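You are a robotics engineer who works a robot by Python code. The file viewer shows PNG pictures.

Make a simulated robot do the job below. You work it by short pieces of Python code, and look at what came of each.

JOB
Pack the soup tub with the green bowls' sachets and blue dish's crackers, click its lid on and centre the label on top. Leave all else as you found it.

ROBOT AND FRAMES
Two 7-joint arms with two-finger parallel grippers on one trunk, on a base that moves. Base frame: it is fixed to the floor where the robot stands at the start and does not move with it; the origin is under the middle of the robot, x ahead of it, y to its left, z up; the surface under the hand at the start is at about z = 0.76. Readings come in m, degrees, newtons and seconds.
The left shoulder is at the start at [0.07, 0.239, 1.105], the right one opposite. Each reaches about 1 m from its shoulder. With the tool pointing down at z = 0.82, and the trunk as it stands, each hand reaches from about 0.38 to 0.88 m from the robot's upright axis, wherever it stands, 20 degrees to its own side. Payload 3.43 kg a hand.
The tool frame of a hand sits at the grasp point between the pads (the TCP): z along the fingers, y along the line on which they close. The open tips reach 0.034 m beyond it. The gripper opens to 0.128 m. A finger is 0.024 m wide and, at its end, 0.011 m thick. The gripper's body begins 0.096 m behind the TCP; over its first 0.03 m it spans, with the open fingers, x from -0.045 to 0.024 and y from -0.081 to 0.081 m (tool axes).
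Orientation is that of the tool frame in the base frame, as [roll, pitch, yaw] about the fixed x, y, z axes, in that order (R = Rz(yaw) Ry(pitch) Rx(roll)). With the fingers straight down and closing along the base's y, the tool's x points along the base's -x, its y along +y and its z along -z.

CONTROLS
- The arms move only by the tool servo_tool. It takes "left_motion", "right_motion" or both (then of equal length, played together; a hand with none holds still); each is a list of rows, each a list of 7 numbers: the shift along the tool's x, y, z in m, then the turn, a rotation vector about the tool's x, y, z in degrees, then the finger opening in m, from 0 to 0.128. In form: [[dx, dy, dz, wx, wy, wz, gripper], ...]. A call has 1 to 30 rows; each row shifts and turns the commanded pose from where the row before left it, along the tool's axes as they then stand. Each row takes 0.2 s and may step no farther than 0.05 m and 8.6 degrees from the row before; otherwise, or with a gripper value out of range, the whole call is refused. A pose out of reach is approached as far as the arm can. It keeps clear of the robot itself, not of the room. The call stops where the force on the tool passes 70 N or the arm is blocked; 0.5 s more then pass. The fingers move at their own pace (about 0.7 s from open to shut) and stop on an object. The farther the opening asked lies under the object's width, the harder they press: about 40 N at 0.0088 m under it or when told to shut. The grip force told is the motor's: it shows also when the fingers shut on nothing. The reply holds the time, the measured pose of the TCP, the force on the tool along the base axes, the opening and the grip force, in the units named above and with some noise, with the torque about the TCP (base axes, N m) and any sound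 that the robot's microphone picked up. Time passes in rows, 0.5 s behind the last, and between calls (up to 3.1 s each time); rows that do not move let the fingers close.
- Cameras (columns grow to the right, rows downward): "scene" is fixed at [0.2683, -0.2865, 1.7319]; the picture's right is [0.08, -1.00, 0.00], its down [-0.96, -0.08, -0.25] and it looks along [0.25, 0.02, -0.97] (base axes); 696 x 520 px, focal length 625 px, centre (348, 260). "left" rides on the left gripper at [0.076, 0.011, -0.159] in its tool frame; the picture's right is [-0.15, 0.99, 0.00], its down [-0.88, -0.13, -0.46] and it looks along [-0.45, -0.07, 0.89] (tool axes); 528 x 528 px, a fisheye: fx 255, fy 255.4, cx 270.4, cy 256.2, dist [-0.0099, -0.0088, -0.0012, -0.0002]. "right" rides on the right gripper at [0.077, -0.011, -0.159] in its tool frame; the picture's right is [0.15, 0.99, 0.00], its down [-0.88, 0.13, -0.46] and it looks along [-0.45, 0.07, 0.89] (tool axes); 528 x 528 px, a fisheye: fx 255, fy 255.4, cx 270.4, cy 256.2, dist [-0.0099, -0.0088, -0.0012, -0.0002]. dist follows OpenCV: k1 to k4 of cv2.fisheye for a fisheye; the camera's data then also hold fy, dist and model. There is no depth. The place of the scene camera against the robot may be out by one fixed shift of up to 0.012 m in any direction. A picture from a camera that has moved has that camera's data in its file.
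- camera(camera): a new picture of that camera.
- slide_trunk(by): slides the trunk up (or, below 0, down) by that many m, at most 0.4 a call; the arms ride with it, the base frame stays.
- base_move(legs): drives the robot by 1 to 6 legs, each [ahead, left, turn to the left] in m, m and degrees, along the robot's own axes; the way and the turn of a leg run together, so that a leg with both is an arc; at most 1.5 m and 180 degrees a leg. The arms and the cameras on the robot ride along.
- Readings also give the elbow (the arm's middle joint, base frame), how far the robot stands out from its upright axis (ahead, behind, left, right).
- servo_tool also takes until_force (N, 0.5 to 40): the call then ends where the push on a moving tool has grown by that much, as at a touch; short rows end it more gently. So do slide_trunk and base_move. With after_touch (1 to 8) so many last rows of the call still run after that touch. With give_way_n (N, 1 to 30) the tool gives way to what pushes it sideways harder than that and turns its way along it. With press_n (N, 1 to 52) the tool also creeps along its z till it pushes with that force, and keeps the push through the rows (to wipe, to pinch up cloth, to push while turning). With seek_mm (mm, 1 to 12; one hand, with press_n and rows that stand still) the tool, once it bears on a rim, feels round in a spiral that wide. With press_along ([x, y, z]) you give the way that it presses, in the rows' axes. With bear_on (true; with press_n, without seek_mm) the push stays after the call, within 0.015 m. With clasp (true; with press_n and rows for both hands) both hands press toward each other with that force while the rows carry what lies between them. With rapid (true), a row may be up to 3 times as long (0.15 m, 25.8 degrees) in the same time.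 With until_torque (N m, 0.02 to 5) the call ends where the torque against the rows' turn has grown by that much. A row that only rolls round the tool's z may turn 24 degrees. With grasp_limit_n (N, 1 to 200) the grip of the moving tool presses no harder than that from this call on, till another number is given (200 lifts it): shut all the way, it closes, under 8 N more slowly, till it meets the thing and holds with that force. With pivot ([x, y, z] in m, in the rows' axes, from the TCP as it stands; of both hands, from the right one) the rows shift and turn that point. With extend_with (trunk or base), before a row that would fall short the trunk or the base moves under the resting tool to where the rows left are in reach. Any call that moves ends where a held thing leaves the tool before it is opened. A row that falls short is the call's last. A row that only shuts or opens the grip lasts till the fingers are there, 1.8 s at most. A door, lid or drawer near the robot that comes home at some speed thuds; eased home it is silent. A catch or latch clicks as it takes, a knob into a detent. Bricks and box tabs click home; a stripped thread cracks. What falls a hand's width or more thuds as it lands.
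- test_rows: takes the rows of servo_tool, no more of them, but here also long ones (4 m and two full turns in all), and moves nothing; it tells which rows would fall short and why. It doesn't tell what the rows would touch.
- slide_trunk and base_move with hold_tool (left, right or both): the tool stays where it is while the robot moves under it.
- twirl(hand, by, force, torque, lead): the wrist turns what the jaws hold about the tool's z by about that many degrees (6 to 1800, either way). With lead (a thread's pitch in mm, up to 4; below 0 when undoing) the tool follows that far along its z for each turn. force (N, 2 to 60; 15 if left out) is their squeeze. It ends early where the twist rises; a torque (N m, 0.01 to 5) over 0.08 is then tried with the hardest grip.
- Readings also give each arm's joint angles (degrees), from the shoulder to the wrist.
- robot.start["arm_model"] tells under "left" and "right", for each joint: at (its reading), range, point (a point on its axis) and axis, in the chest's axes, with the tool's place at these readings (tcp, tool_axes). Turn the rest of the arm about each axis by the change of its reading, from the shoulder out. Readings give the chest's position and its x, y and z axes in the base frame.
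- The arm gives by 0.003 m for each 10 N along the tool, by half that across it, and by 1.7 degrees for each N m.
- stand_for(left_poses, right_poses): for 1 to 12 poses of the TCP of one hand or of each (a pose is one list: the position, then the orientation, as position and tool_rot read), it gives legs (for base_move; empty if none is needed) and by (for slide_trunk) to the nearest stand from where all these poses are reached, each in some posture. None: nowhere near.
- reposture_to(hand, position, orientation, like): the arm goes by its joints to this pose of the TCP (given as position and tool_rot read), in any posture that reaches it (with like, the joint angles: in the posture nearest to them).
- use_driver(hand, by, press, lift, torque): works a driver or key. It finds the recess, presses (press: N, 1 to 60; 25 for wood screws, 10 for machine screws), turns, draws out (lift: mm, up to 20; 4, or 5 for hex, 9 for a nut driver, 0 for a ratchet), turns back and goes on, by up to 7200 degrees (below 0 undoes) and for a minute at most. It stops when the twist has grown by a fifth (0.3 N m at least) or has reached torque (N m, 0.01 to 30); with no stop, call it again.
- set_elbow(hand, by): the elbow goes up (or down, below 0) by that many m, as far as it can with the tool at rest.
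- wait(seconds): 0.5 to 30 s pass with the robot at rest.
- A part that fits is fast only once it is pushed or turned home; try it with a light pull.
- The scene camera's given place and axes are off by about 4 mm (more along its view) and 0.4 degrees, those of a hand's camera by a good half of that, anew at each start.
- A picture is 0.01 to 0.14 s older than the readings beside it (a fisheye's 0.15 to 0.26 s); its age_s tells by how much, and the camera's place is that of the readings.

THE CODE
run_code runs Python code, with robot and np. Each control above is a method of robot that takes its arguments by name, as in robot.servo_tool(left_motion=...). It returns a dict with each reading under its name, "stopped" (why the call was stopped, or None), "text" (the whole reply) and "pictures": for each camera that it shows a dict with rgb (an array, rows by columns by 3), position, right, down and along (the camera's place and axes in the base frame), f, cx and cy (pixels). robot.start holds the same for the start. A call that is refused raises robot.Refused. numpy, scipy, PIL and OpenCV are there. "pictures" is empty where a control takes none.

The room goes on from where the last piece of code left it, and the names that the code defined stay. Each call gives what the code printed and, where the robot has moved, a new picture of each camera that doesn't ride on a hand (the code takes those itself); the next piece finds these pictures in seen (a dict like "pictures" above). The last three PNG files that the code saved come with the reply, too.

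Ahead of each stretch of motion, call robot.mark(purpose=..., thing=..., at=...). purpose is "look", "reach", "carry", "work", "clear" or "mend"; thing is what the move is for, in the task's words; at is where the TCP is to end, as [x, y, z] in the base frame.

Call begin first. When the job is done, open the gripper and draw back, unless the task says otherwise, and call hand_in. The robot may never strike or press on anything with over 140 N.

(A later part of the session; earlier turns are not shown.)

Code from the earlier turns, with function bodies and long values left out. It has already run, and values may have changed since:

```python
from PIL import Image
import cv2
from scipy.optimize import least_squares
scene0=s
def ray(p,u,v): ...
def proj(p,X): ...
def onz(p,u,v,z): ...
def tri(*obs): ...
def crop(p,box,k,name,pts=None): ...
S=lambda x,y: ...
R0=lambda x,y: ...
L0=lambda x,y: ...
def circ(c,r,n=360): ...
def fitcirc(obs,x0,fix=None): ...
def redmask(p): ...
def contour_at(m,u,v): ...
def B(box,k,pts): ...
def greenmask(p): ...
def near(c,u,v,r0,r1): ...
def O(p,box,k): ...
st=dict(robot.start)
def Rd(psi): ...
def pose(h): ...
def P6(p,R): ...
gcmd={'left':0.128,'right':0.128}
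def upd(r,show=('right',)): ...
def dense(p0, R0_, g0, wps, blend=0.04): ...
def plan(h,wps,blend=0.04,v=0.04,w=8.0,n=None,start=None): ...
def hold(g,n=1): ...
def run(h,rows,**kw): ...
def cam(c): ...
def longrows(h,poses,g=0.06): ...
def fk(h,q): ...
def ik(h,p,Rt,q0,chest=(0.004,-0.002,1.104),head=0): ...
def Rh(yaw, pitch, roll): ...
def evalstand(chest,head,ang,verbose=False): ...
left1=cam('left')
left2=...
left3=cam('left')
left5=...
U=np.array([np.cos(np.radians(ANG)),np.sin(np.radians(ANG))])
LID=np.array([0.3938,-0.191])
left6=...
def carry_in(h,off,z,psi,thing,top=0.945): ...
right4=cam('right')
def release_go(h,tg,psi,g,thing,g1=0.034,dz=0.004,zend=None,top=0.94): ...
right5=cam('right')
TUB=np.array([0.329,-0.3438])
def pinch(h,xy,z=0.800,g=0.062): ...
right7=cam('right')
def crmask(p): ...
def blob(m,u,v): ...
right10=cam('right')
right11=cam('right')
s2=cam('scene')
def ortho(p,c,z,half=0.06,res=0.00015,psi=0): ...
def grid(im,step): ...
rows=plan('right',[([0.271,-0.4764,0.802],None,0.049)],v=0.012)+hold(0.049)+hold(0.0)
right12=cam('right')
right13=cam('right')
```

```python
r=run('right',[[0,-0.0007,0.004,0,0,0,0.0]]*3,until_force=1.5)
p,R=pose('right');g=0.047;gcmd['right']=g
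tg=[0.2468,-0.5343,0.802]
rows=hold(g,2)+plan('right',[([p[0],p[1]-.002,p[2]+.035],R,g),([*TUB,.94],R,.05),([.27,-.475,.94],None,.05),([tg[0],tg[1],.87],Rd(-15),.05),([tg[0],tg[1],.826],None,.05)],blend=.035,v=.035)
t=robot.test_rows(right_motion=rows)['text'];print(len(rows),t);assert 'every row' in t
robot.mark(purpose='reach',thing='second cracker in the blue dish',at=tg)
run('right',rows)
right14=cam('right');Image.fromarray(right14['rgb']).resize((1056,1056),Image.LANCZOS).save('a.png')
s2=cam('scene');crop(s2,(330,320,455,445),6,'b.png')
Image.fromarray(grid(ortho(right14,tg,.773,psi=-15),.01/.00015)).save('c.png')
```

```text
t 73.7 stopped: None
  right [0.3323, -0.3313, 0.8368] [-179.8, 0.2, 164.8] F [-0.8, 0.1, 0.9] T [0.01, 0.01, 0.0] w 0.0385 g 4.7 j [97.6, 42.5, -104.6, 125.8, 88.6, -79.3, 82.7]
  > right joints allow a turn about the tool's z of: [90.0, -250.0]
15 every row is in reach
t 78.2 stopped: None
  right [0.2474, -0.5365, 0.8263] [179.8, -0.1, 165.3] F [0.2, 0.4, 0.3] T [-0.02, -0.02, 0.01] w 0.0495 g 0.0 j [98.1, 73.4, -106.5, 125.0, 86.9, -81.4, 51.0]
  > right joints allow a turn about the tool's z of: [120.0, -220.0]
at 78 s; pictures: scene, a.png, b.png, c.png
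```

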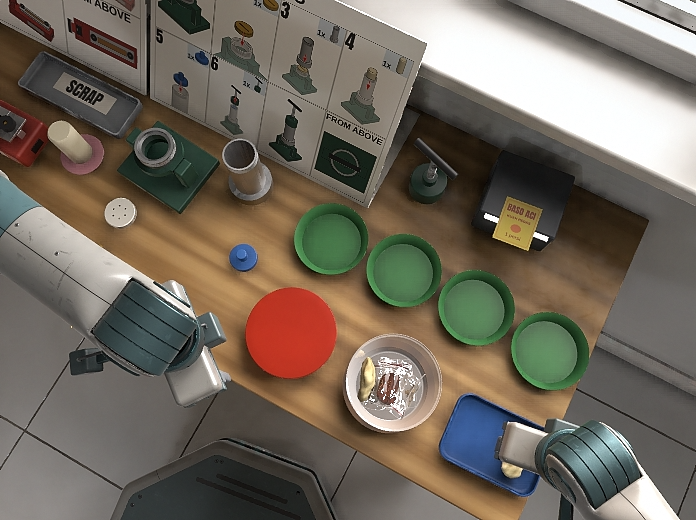

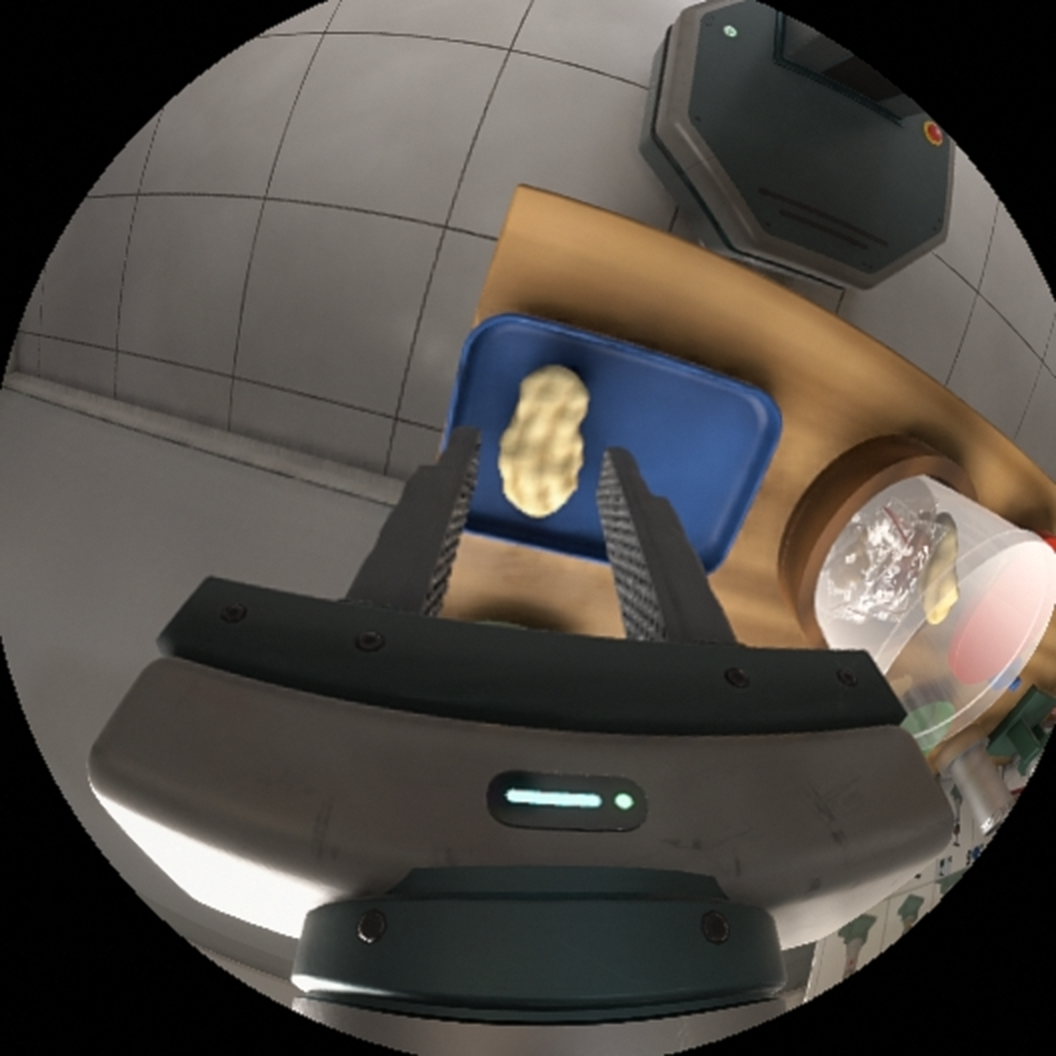

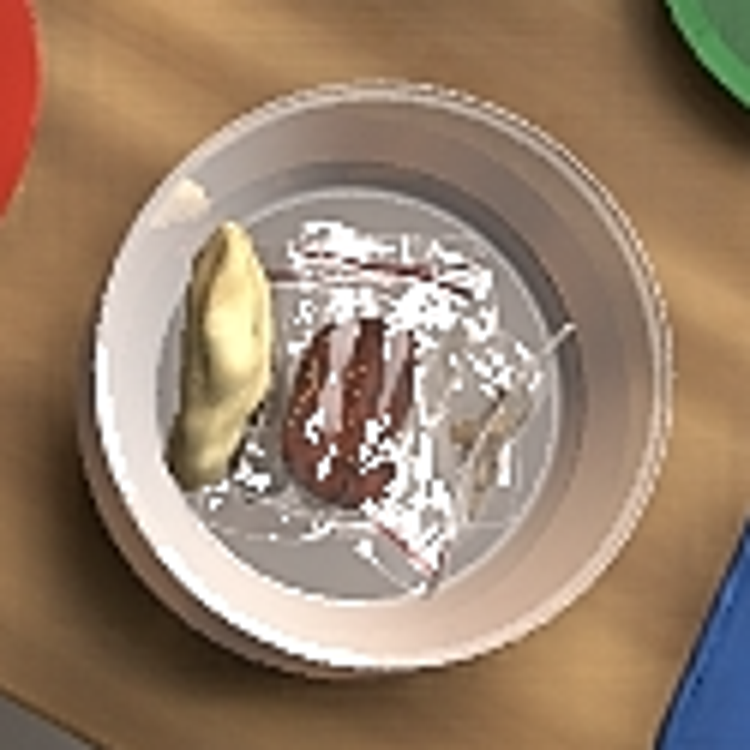

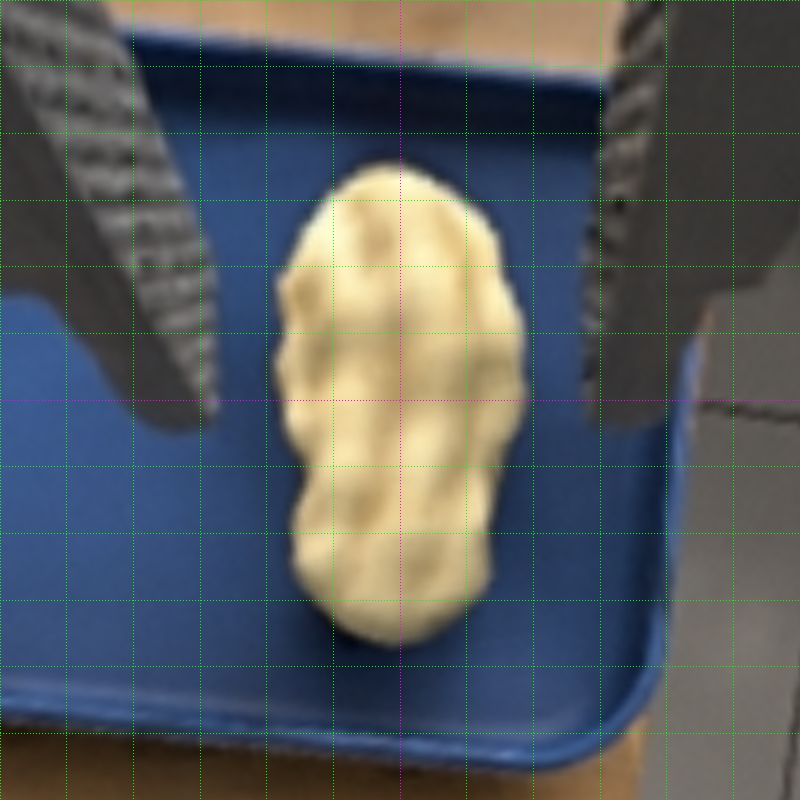

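```python
gcmd['right']=0.0465
rows=plan('right',[([0.2478,-0.5345,0.8015],None,0.0465)],v=0.012)+hold(0.0465)+hold(0.0)
r=run('right',rows,grasp_limit_n=3)
right15=cam('right');crop(right15,(170,140,370,340),4,'b.png')
if 0.03<r['right_gripper_width']<0.042:
    carry_in('right',[0.004,-0.007],0.848,-5,'cracker to the soup tub')
    right16=cam('right');crop(right16,(140,130,400,350),5,'a.png')
```

```text
t 80.7 stopped: None
  right [0.2491, -0.5337, 0.7993] [-179.9, -0.2, 165.3] F [-0.4, -0.2, 0.8] T [0.0, -0.01, 0.0] w 0.0367 g 5.2 j [94.9, 72.5, -107.5, 124.4, 83.8, -78.8, 51.8]
  > left_mean force: [0.01, -0.12, -0.04]
  > right_mean force: [-0.09, 0.04, -0.02]
  > right joints allow a turn about the tool's z of: [120.0, -220.0]
12 every row is in reach
t 83.6 stopped: None
  right [0.3333, -0.3535, 0.8486] [180.0, 0.1, 174.8] F [0.0, -0.1, -0.9] T [-0.02, 0.0, -0.02] w 0.0367 g 5.2 j [98.1, 45.5, -103.4, 125.0, 89.9, -80.4, 68.9]
  > right joints allow a turn about the tool's z of: [100.0, -240.0]
at 84 s; pictures: scene, b.png, a.png
```

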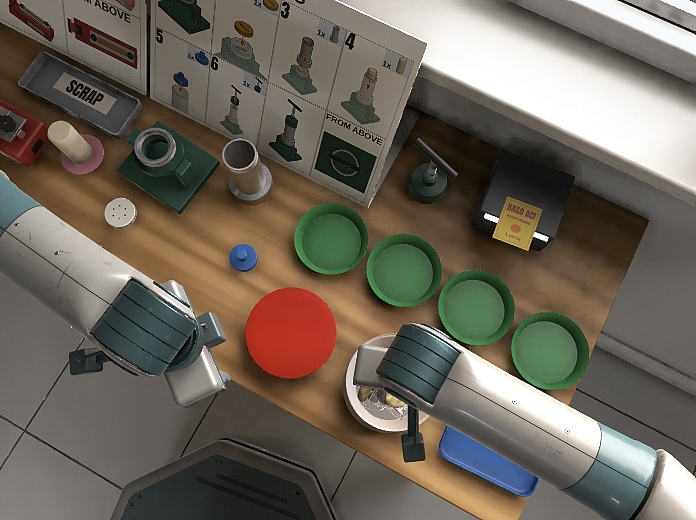

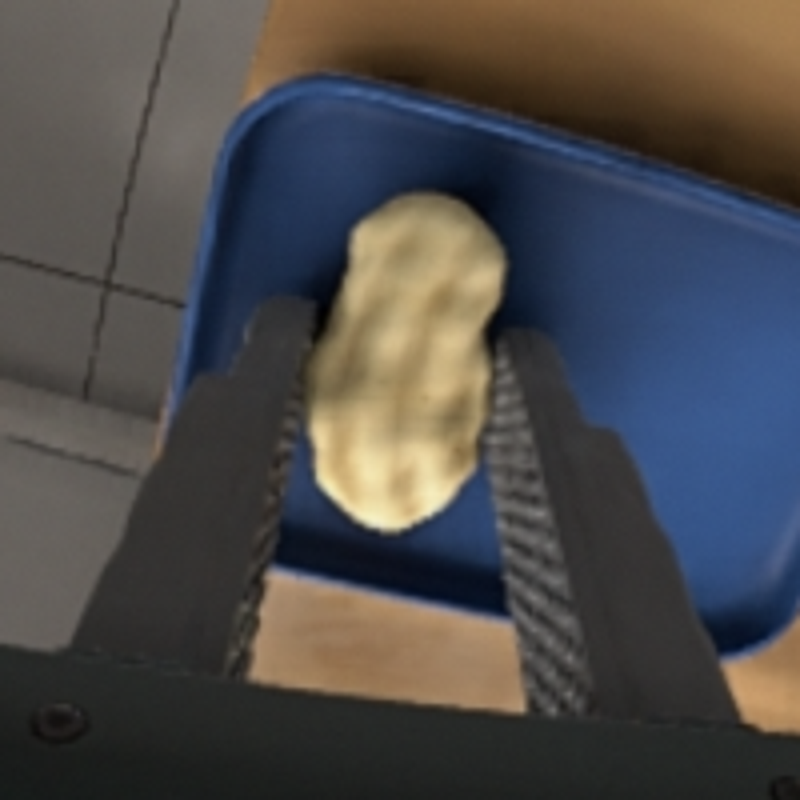

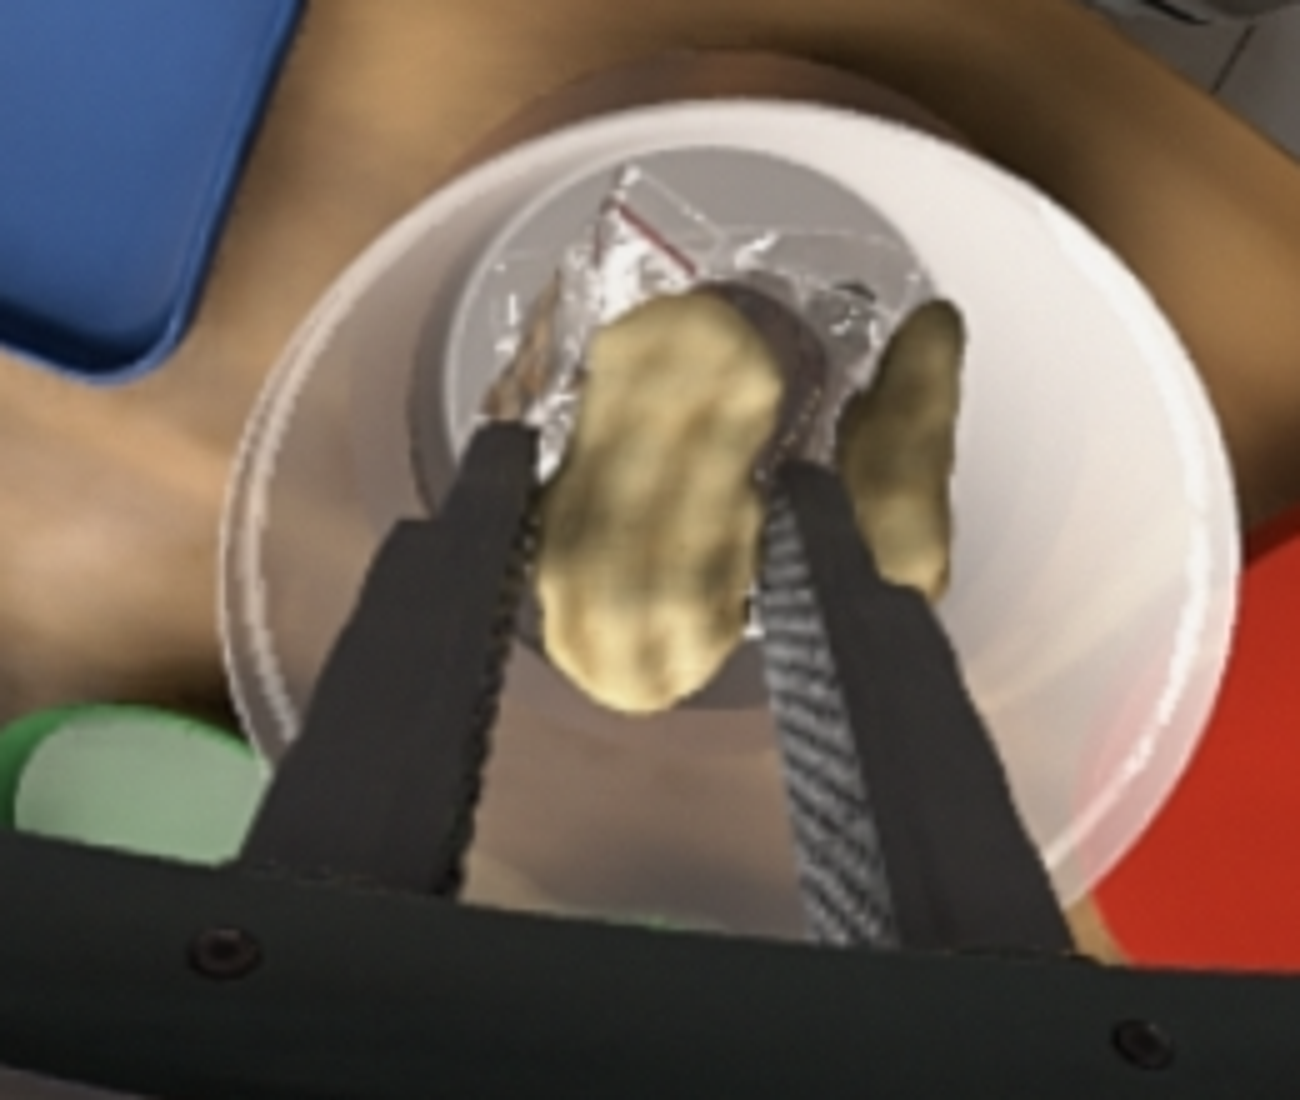

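```python
from scipy.ndimage import map_coordinates
from scipy.spatial import ConvexHull
def sil_pts(p,c,r,z0,z1,n=120):
    P=np.vstack([circ([*c,z0],r,n),circ([*c,z1],r,n)]);uv=proj(p,P);h=ConvexHull(uv).vertices
    return h,uv[h]
def red_edges(p,c,r,z0,z1,rng=5):
    a=p['rgb'].astype(float);h,uv=sil_pts(p,c,r,z0,z1)
    t=np.roll(uv,-1,0)-np.roll(uv,1,0);nr=np.c_[t[:,1],-t[:,0]];nr/=np.linalg.norm(nr,axis=1)[:,None]
    nr*=np.sign(((uv-uv.mean(0))*nr).sum(1))[:,None];out=[];s_=np.arange(-rng,rng+.01,.25)
    for i,q,m in zip(h,uv,nr):
        X=q+s_[:,None]*m
        if X.min()<1 or X[:,0].max()>a.shape[1]-2 or X[:,1].max()>a.shape[0]-2: continue
        col=np.stack([map_coordinates(a[...,k],[X[:,1],X[:,0]],order=1) for k in range(3)],1)
        ci,co=col[0],col[-1]
        if not(ci[0]>2*ci[1] and co[0]<1.75*co[1] and co[0]>1.15*co[1] and co[0]>1.3*co[2]): continue
        f=col[:,0]-col[:,1]*co[0]/co[1];gr=-np.gradient(f);k=np.argmax(gr)
        w=np.clip(gr-gr[k]*.5,0,None)*(abs(s_-s_[k])<2);out.append((i,q+m*(w@s_/w.sum()),m))
    return out
def fit_lid(views,x0,fix={}):
    x=np.array(x0,float)
    for it in range(3):
        E=[(p,red_edges(p,x[:2],*x[2:])) for p in views]
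        def res(x):
            P=np.vstack([circ([*x[:2],x[3]],x[2],120),circ([*x[:2],x[4]],x[2],120)]);o=[]
            for p,e in E:
                uv=proj(p,P);o+=[(uv[i]-q)@m for i,q,m in e]
            return np.r_[o,[1e5*(x[i]-v) for i,v in fix.items()]]
        r=least_squares(res,x,loss='soft_l1',f_scale=.5);x=r.x
    return x,np.std(r.fun).round(2),[len(e) for p,e in E]
x0=[.3938,-.191,.068,.792,.801]
print(fit_lid([right0,right4,right5,right7,right10,right13,right16],x0))
print(fit_lid([left0,left1,left2,left3,left5,left6],x0))
print(fit_lid([scene0,right0,right4,right5,right7,right10,right13,right16,left0,left1,left2,left3,left5,left6],x0))
print(fit_lid([scene0,s2],x0,{3:.792,4:.801}))
Ls=[([*(LID+.087*U),.93],Rd(-60)),([*(LID+.087*U),.93],Rd(-60))]+[([*(c+.073*U),z],Rd(-60)) for c,z in((LID,.825),(LID,.92),(TUB,.92),(TUB,.895))]
Rs=[([*TUB,.94],Rd(10)),([*(LID-.087*U),.93],Rd(120))]+[([*(c-.073*U),z],Rd(120)) for c,z in((LID,.825),(LID,.92),(TUB,.92),(TUB,.895))]
print(robot.test_rows(left_motion=longrows('left',Ls),right_motion=longrows('right',Rs))['text'])
for d in (.065,.06,.055,.05):
    print(d,robot.test_rows(left_motion=longrows('left',Ls+[([*(TUB+d*U),.91],Rd(-60))]),right_motion=longrows('right',Rs+[([*(TUB-d*U),.91],Rd(120))]))['text'])
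crop(right5,(390,160,528,320),6,'a.png');crop(right5,(0,130,150,320),6,'b.png')
```

```text
(array([ 0.3942, -0.1905,  0.0674,  0.7871,  0.7973]), np.float64(1.03), [89, 41, 97, 66, 110, 108, 66])
(array([ 0.3944, -0.1936,  0.0672,  0.7894,  0.8004]), np.float64(1.49), [115, 122, 69, 41, 37, 36])
(array([ 0.394 , -0.1916,  0.0674,  0.7879,  0.7982]), np.float64(1.39), [122, 89, 42, 97, 63, 110, 106, 65, 117, 121, 66, 47, 41, 38])
(array([ 0.3942, -0.1902,  0.0681,  0.792 ,  0.801 ]), np.float64(0.15), [122, 122])
every row is in reach
0.065 every row is in reach
0.06 every row is in reach
0.055 every row is in reach
0.05 every row is in reach
at 84 s; pictures: scene, a.png, b.png
```

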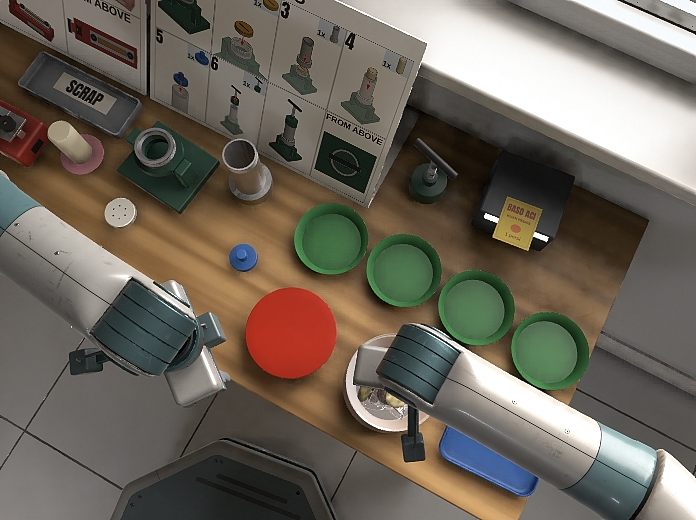

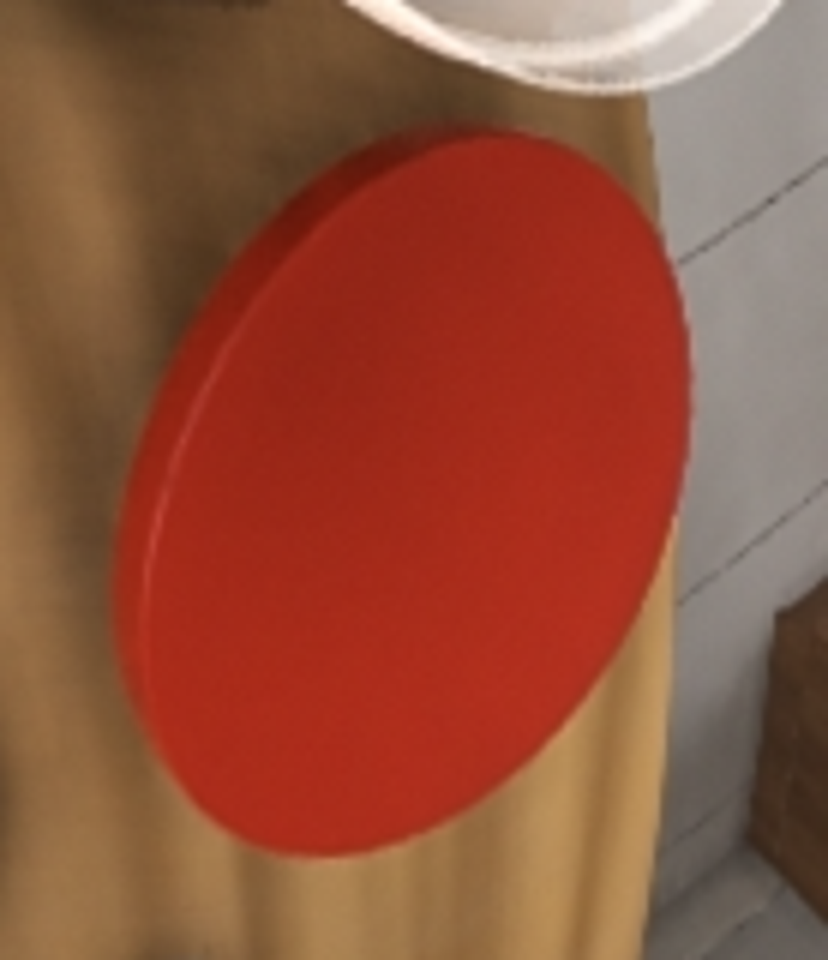

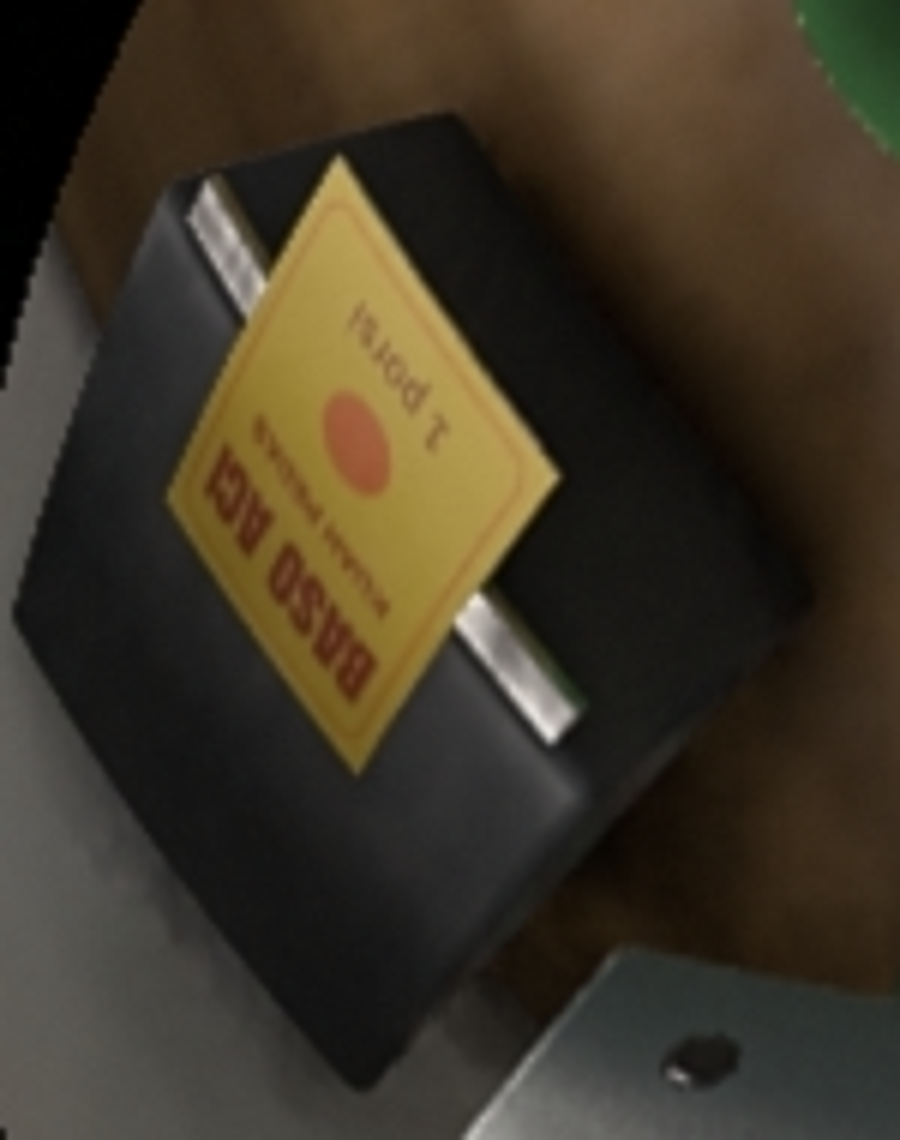

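```python
r=run('right',[[0,0.0007,0.0035,0,0,0,0.0]]*2,until_force=1.5)
LID=np.array([0.3942,-0.191])
def run2(L,Rr,**kw):
    r=robot.servo_tool(left_motion=L,right_motion=Rr,**kw);gcmd['left']=L[-1][6];gcmd['right']=Rr[-1][6];return upd(r,('left','right'))
p,R=pose('right');g=0.046;gcmd['right']=g;G=0.05
Rr=hold(g,2)+plan('right',[([p[0],p[1]+.002,p[2]+.035],R,g),([*TUB,.945],Rd(18),G),([*(LID-.086*U),.94],Rd(105),G),([*(LID-.086*U),.905],Rd(120),G),([*(LID-.086*U),.85],None,G)],blend=.03,v=.035)
Ll=plan('left',[([*(LID+.086*U),.85],Rd(-60),G)],n=10);Ll=hold(gcmd['left'],len(Rr)-10)+Ll
t=robot.test_rows(left_motion=Ll,right_motion=Rr)['text'];print(len(Rr),t);assert 'every row' in t
robot.mark(purpose='reach',thing='lid',at=[*map(float,LID-.075*U),.821])
run2(Ll,Rr)
right17=cam('right');left7=cam('left')
Image.fromarray(np.hstack([left7['rgb'],right17['rgb']])).resize((1690,845),Image.LANCZOS).save('a.png')
s3=cam('scene');crop(s3,(220,260,470,450),5,'b.png')
```

```text
t 84.5 stopped: None
  right [0.3334, -0.3512, 0.8425] [180.0, 0.1, 174.8] F [0.7, -0.5, 0.2] T [0.0, 0.0, 0.02] w 0.0367 g 4.5 j [97.5, 45.2, -103.7, 125.0, 89.1, -80.1, 69.4]
  > right joints allow a turn about the tool's z of: [100.0, -240.0]
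23 every row is in reach
t 90.3 stopped: None
  left [0.3525, -0.1171, 0.8487] [180.0, -0.2, 120.0] F [-0.3, 0.1, -0.1] T [-0.01, 0.0, 0.02] w 0.0493 g 0.1 j [85.4, 21.4, -87.5, 123.0, -93.3, 93.2, -123.4]
  right [0.4358, -0.2653, 0.8503] [179.9, 0.1, -60.1] F [-0.7, 0.4, -0.4] T [0.0, 0.0, 0.02] w 0.0488 g 0.1 j [92.4, 28.1, -95.5, 106.3, 90.7, -85.2, -56.9]
  > left joints allow a turn about the tool's z of: [40.0, -300.0]
  > right joints allow a turn about the tool's z of: [230.0, -110.0]
at 90 s; pictures: scene, a.png, b.png
```

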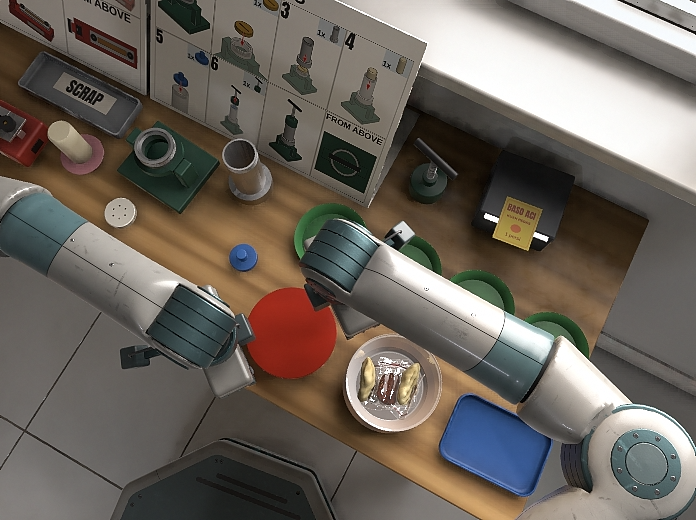

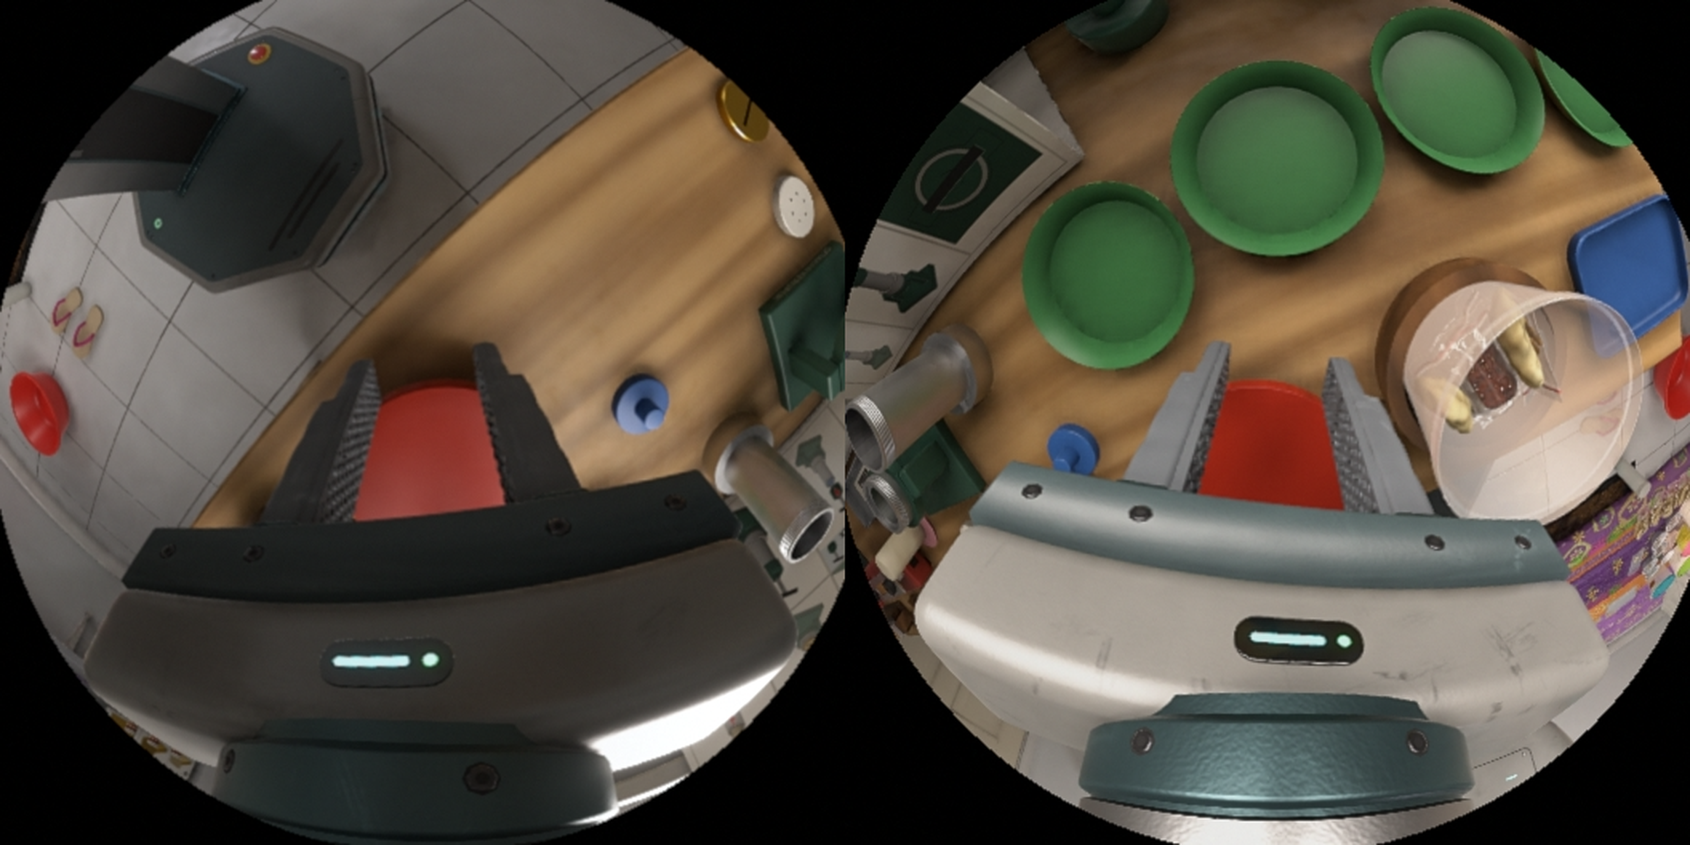

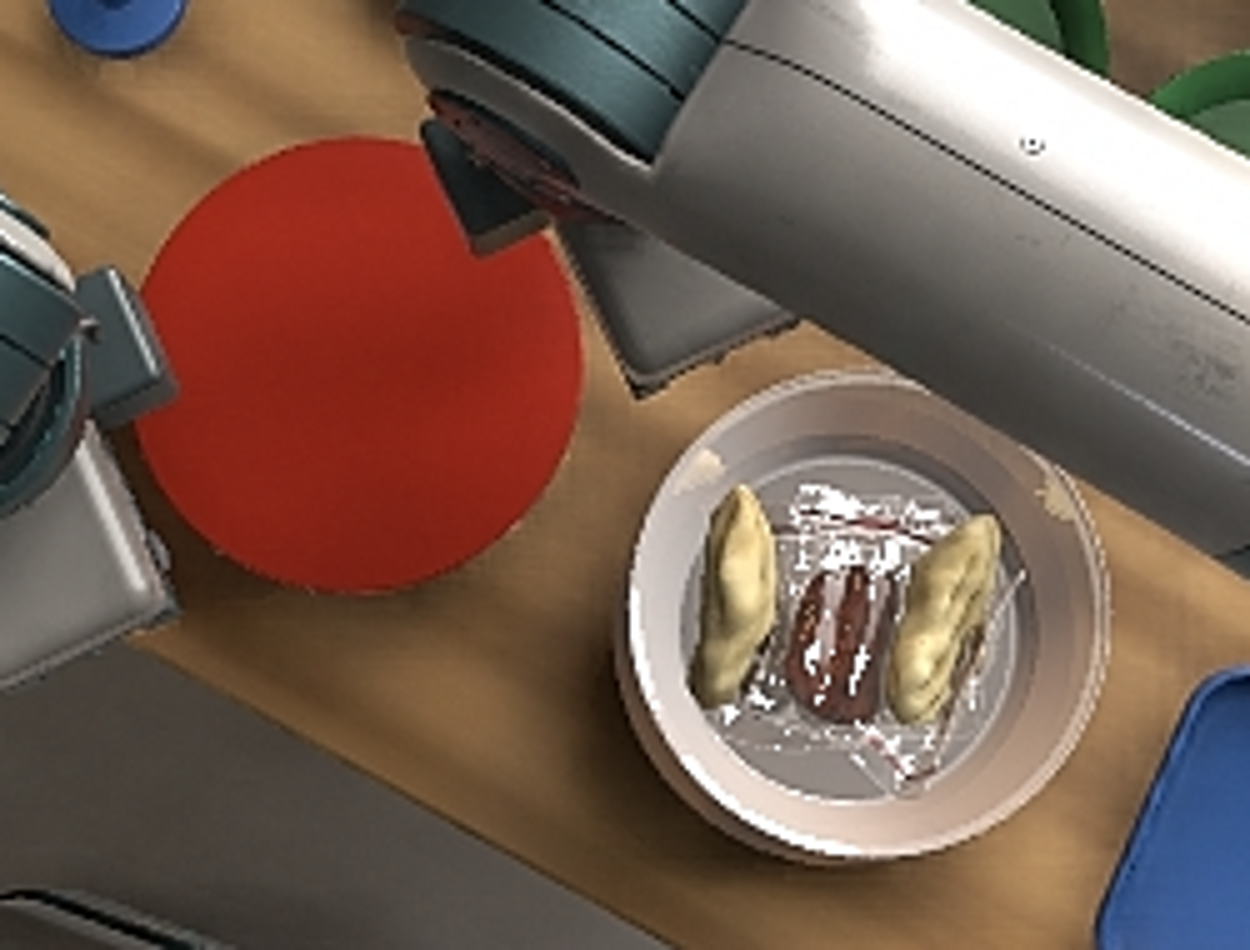

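```python
S3=O(s3,(220,260),5);R17=lambda x,y:(right17,(x-845)/1.6-.5,y/1.6-.5)
print('cr2 ends',tri(S3(990,520),R17(1503,293)),tri(S3(912,720),R17(1537,386)))
print('sachet corner',tri(S3(912,790),R17(1562,393)))
# rim: outer edge in the scene pictures
def rim_scene(p,c,z,r,amin=-180,amax=180):
    a=p['rgb'].astype(float);pts=[]
    for t in np.radians(np.arange(amin,amax,4)):
        rr=np.arange(r-.004,r+.004,.0002);P=np.c_[c[0]+rr*np.cos(t),c[1]+rr*np.sin(t),0*rr+z];uv=proj(p,P)
        b=map_coordinates(a[...,2],[uv[:,1],uv[:,0]],order=3);g=-np.gradient(b);k=np.argmax(g)
        if g[k]>4 and 2<k<len(rr)-3: pts.append(uv[k])
    return np.array(pts)
for p in (s2,s3):
    e=rim_scene(p,TUB,.87,.066);print(len(e),fitcirc([(p,e)],[*TUB,.87,.066],{2:.87}))
r16=B((140,130),5,[(750,97),(900,116),(1040,190),(1150,300),(1220,440),(1241,570),(1210,720),(1130,845),(600,116),(450,190),(320,310),(240,450),(218,580),(232,690)])
r13=B((140,130),5,[(560,128),(700,150),(850,230),(970,360),(1040,510),(1054,620),(400,160),(250,245),(130,365),(70,490),(60,600),(95,740)])
r17=[R17(*q)[1:] for q in [(1560,292),(1610,312),(1638,365),(1642,405),(1620,470),(1570,512),(1440,490),(1430,440),(1447,375),(1495,317)]]
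for o in ([(right16,r16),(right13,r13),(right17,r17)],[(right16,r16),(right13,r13),(right17,r17),(s2,rim_scene(s2,TUB,.87,.066))]):
    print(fitcirc(o,[*TUB,.87,.066]))
crop(right17,(320,150,520,350),5,'a.png',proj(right17,circ([*TUB,.87],.0655,90)))
Image.fromarray(np.hstack([grid(ortho(left7,LID+.068*U,.799,half=.04,psi=-60),.01/.00015),grid(ortho(right17,LID-.068*U,.799,half=.04,psi=120),.01/.00015)])).save('b.png')
```

```text
cr2 ends (array([ 0.3622, -0.382 ,  0.7959]), [array([-0.4,  0.1]), array([ 0.3, -0.5])]) (array([ 0.3022, -0.3605,  0.8057]), [array([-1.,  0.]), array([ 0.9, -1.1])])
sachet corner (array([ 0.2832, -0.3663,  0.8087]), [array([ 2.5, -0.1]), array([-2. ,  2.4])])
89 (array([ 0.3286, -0.3436,  0.87  ,  0.0653]), np.float64(0.7648471107519459))
80 (array([ 0.3286, -0.3436,  0.87  ,  0.0653]), np.float64(0.804900898743568))
(array([ 0.3307, -0.3429,  0.8685,  0.0659]), np.float64(2.527142074769048))
(array([ 0.3288, -0.3435,  0.8696,  0.0652]), np.float64(1.6226491087819614))
at 90 s; pictures: a.png, b.png
```

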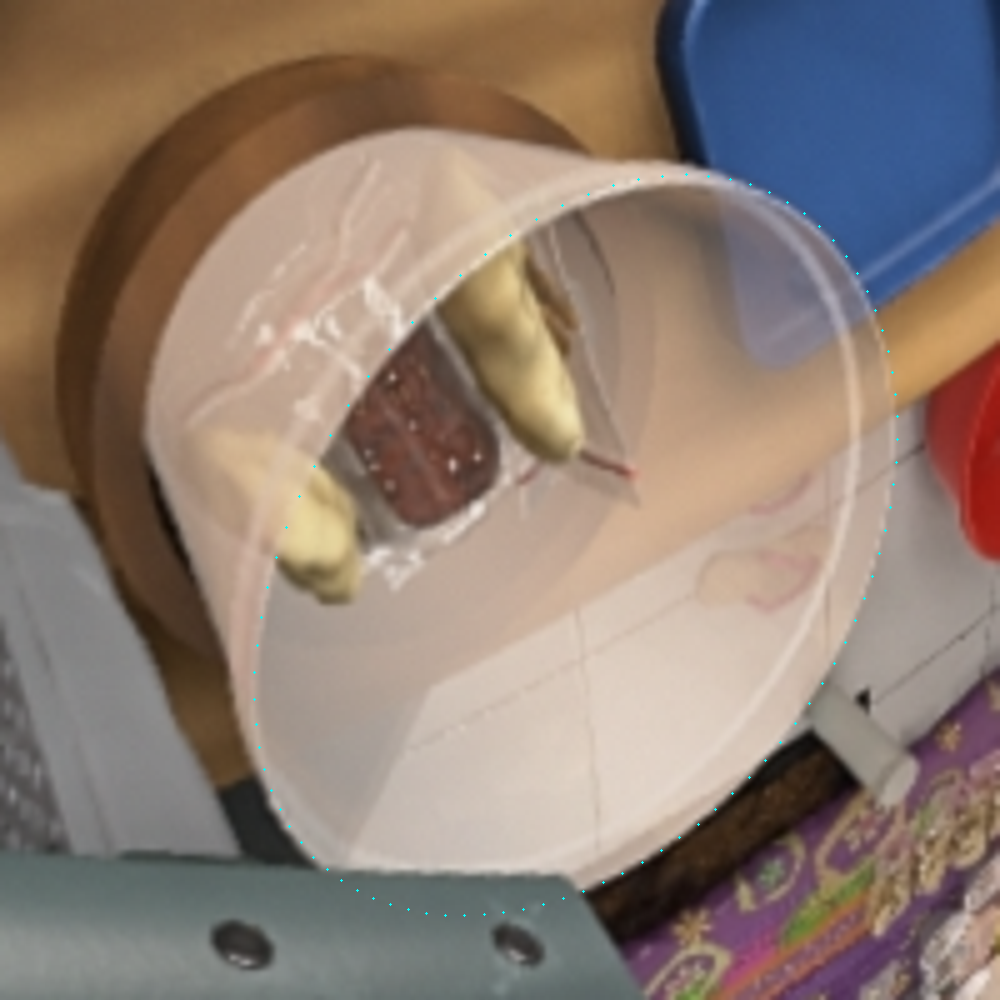

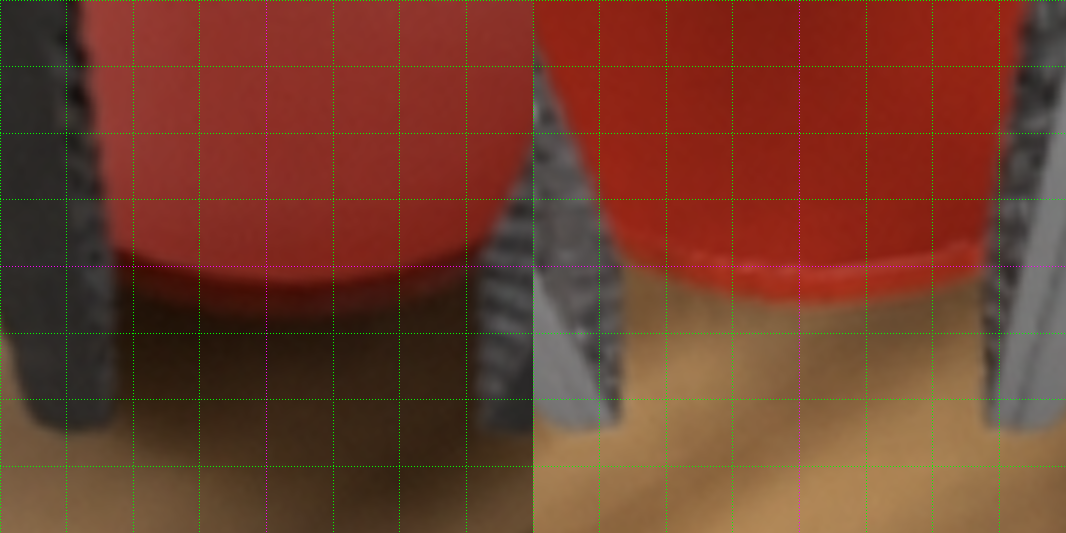

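```python
Ll=plan('left',[([*(LID+.082*U),.826],Rd(-60),G),([*(LID+.0785*U),.8205],None,G)],n=4,blend=.005)
Rr=plan('right',[([*(LID-.082*U),.826],Rd(120),G),([*(LID-.0785*U),.8205],None,G)],n=4,blend=.005)
run2(Ll,Rr)
right18=cam('right');left8=cam('left')
def pair(l,r,name,box=(190,180,350,320),k=5):
    Image.fromarray(np.hstack([np.array(Image.fromarray(p['rgb']).crop(box).resize(((box[2]-box[0])*k,(box[3]-box[1])*k),Image.BICUBIC)) for p in (l,r)])).save(name)
pair(left8,right18,'b.png')
if abs(st['left_position'][2]-st['right_position'][2])<0.0025 and max(abs(st['left_contact_force'][2]),abs(st['right_contact_force'][2]))<2:
    run2(hold(G,5),hold(G,5),clasp=True,press_n=9,pivot=[-0.077,0,0.026])
    right19=cam('right');left9=cam('left');pair(left9,right19,'a.png')
print(np.linalg.norm(pose('left')[0]-pose('right')[0]),(pose('left')[0]+pose('right')[0])/2)
```

```text
t 91.7 stopped: None
  left [0.3545, -0.1237, 0.8215] [179.8, 0.1, 119.9] F [0.6, 0.2, 0.1] T [0.03, 0.0, -0.03] w 0.0493 g 0.1 j [82.9, 20.8, -89.5, 121.8, -97.1, 91.9, -124.0]
  right [0.4339, -0.2603, 0.8216] [-179.7, -0.2, -59.5] F [0.2, -0.2, -0.4] T [0.01, 0.01, 0.02] w 0.0488 g 0.1 j [89.9, 27.5, -96.7, 106.9, 87.3, -83.4, -56.0]
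  > left joints allow a turn about the tool's z of: [40.0, -300.0]
  > right joints allow a turn about the tool's z of: [230.0, -110.0]
t 92.9 stopped: None
  left [0.3572, -0.1274, 0.8212] [180.0, -0.6, 119.8] F [-4.7, 8.0, 1.0] T [0.19, 0.15, -0.05] w 0.0493 g 0.0 j [83.0, 20.3, -89.5, 120.6, -96.4, 92.2, -124.8]
  right [0.4315, -0.256, 0.8218] [-179.8, -0.6, -59.7] F [4.2, -7.6, 0.7] T [-0.19, -0.08, 0.07] w 0.0487 g 0.3 j [89.9, 27.1, -96.7, 107.2, 87.1, -83.8, -55.2]
  > left_mean force: [-2.84, 4.98, 0.91]
  > right_mean force: [3.08, -5.21, 0.42]
  > left joints allow a turn about the tool's z of: [40.0, -300.0]
  > right joints allow a turn about the tool's z of: [230.0, -110.0]
0.14852208589970717 [ 0.3943 -0.1917  0.8215]
at 93 s; pictures: scene, b.png, a.png
```

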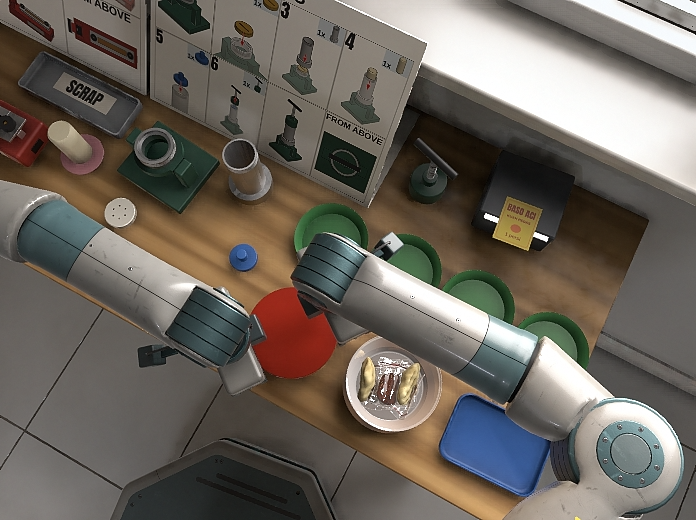

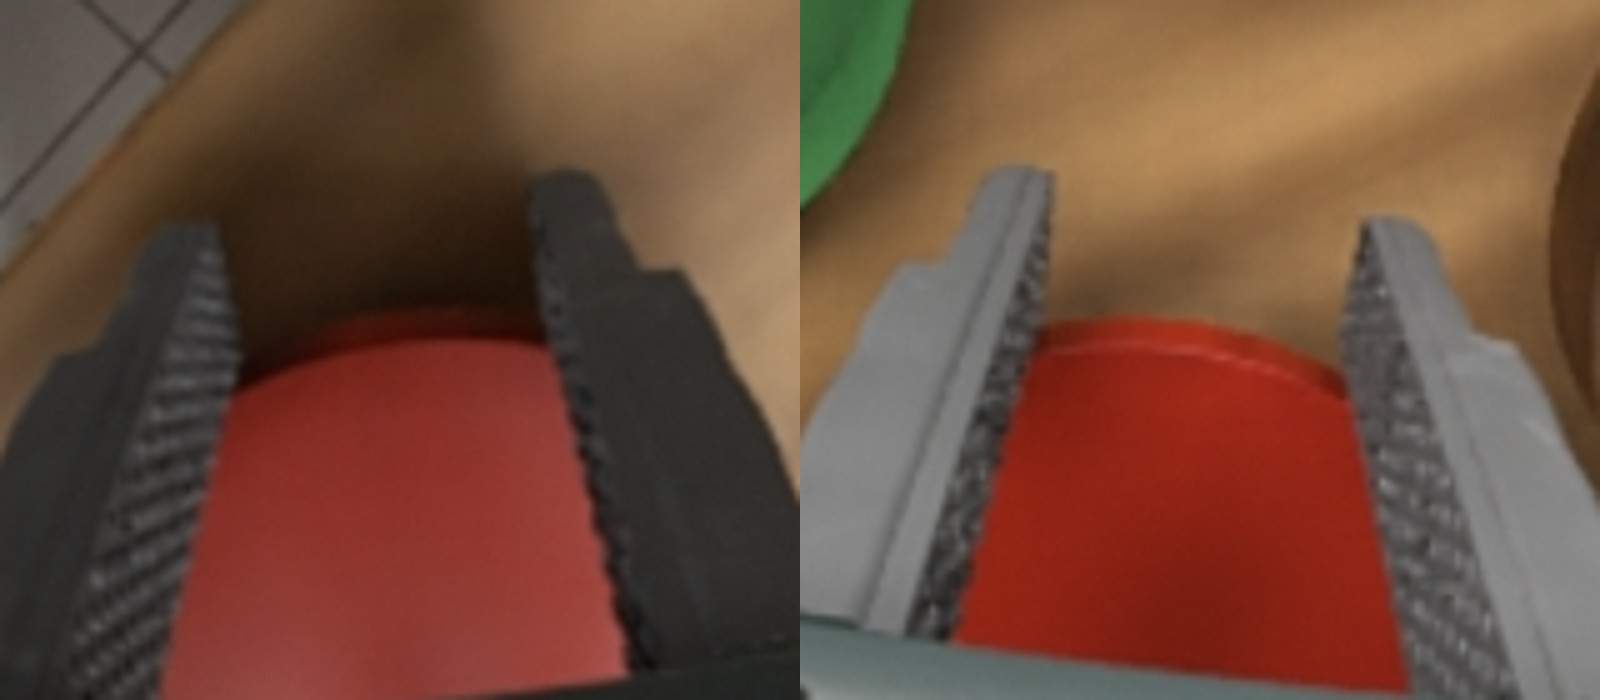

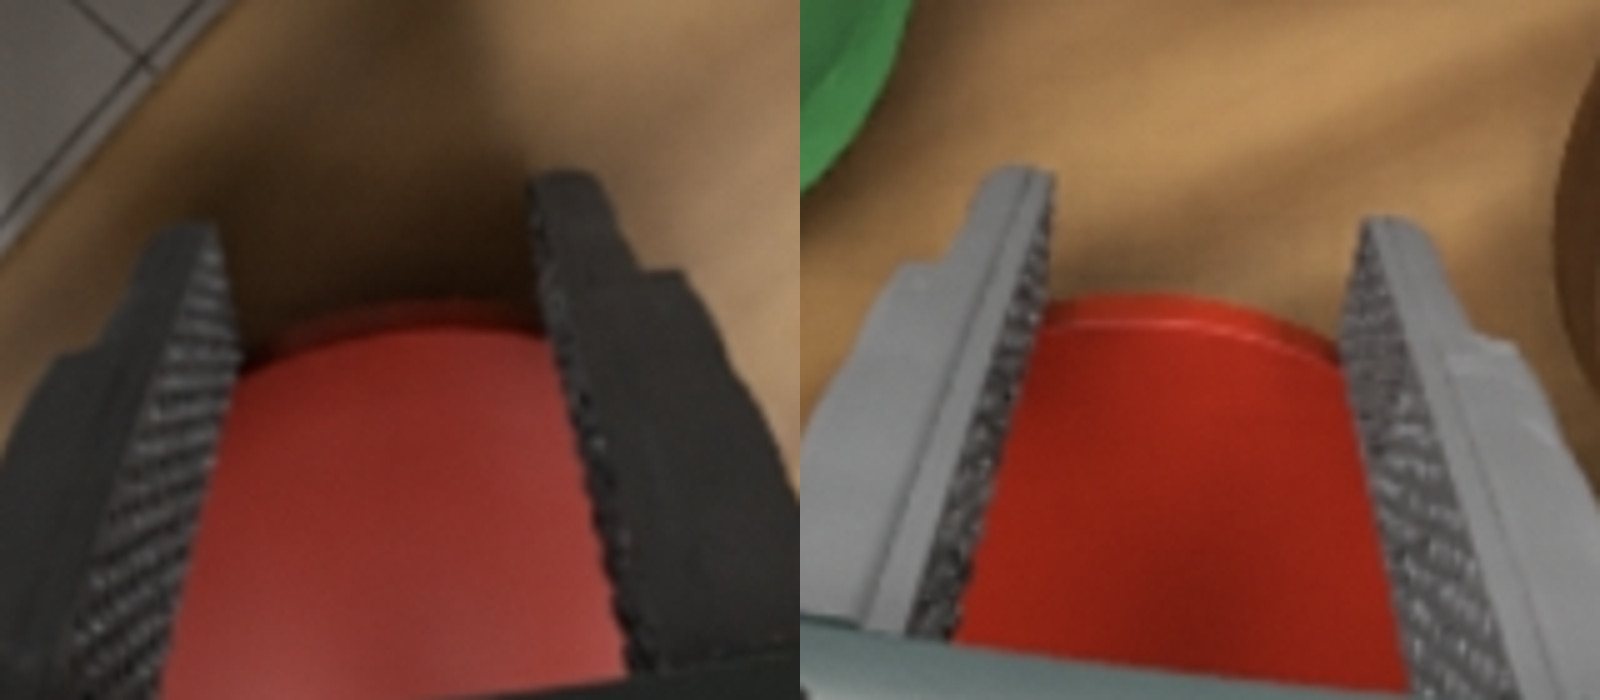

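```python
def both(deltas,v=0.012,blend=0.02,n=None):
    out=[]
    for h in ('left','right'):
        p,R=pose(h);Rn=Rd(-60 if h=='left' else 120)
        out.append(plan(h,[(p+np.array(d),Rn,None) for d in deltas],v=v,blend=blend,start=(p,Rn),n=n))
    return out
robot.mark(purpose='carry',thing='lid to the soup tub',at=[*map(float,TUB-.0743*U),.897])
run2(*both([[0,0,0.035]]),clasp=True,press_n=10,pivot=[-0.0743,0,0.026])
right20=cam('right');left10=cam('left');pair(left10,right20,'a.png')
print(np.linalg.norm(pose('left')[0]-pose('right')[0]),(pose('left')[0]+pose('right')[0])/2)
```

```text
t 94.5 stopped: None
  left [0.3574, -0.1272, 0.8548] [179.9, -0.6, 119.8] F [-5.3, 8.0, 0.3] T [0.22, 0.14, -0.15] w 0.0493 g 0.2 j [85.8, 20.1, -87.0, 121.0, -92.4, 93.8, -124.3]
  right [0.4321, -0.2561, 0.8571] [-179.9, -0.7, -59.7] F [5.2, -8.6, 0.4] T [-0.18, -0.16, 0.08] w 0.0487 g 0.5 j [92.5, 27.3, -94.6, 107.6, 90.2, -86.3, -55.2]
  > left joints allow a turn about the tool's z of: [40.0, -300.0]
  > right joints allow a turn about the tool's z of: [220.0, -110.0]
0.14899862415472162 [ 0.3947 -0.1916  0.8559]
at 95 s; pictures: scene, a.png
```

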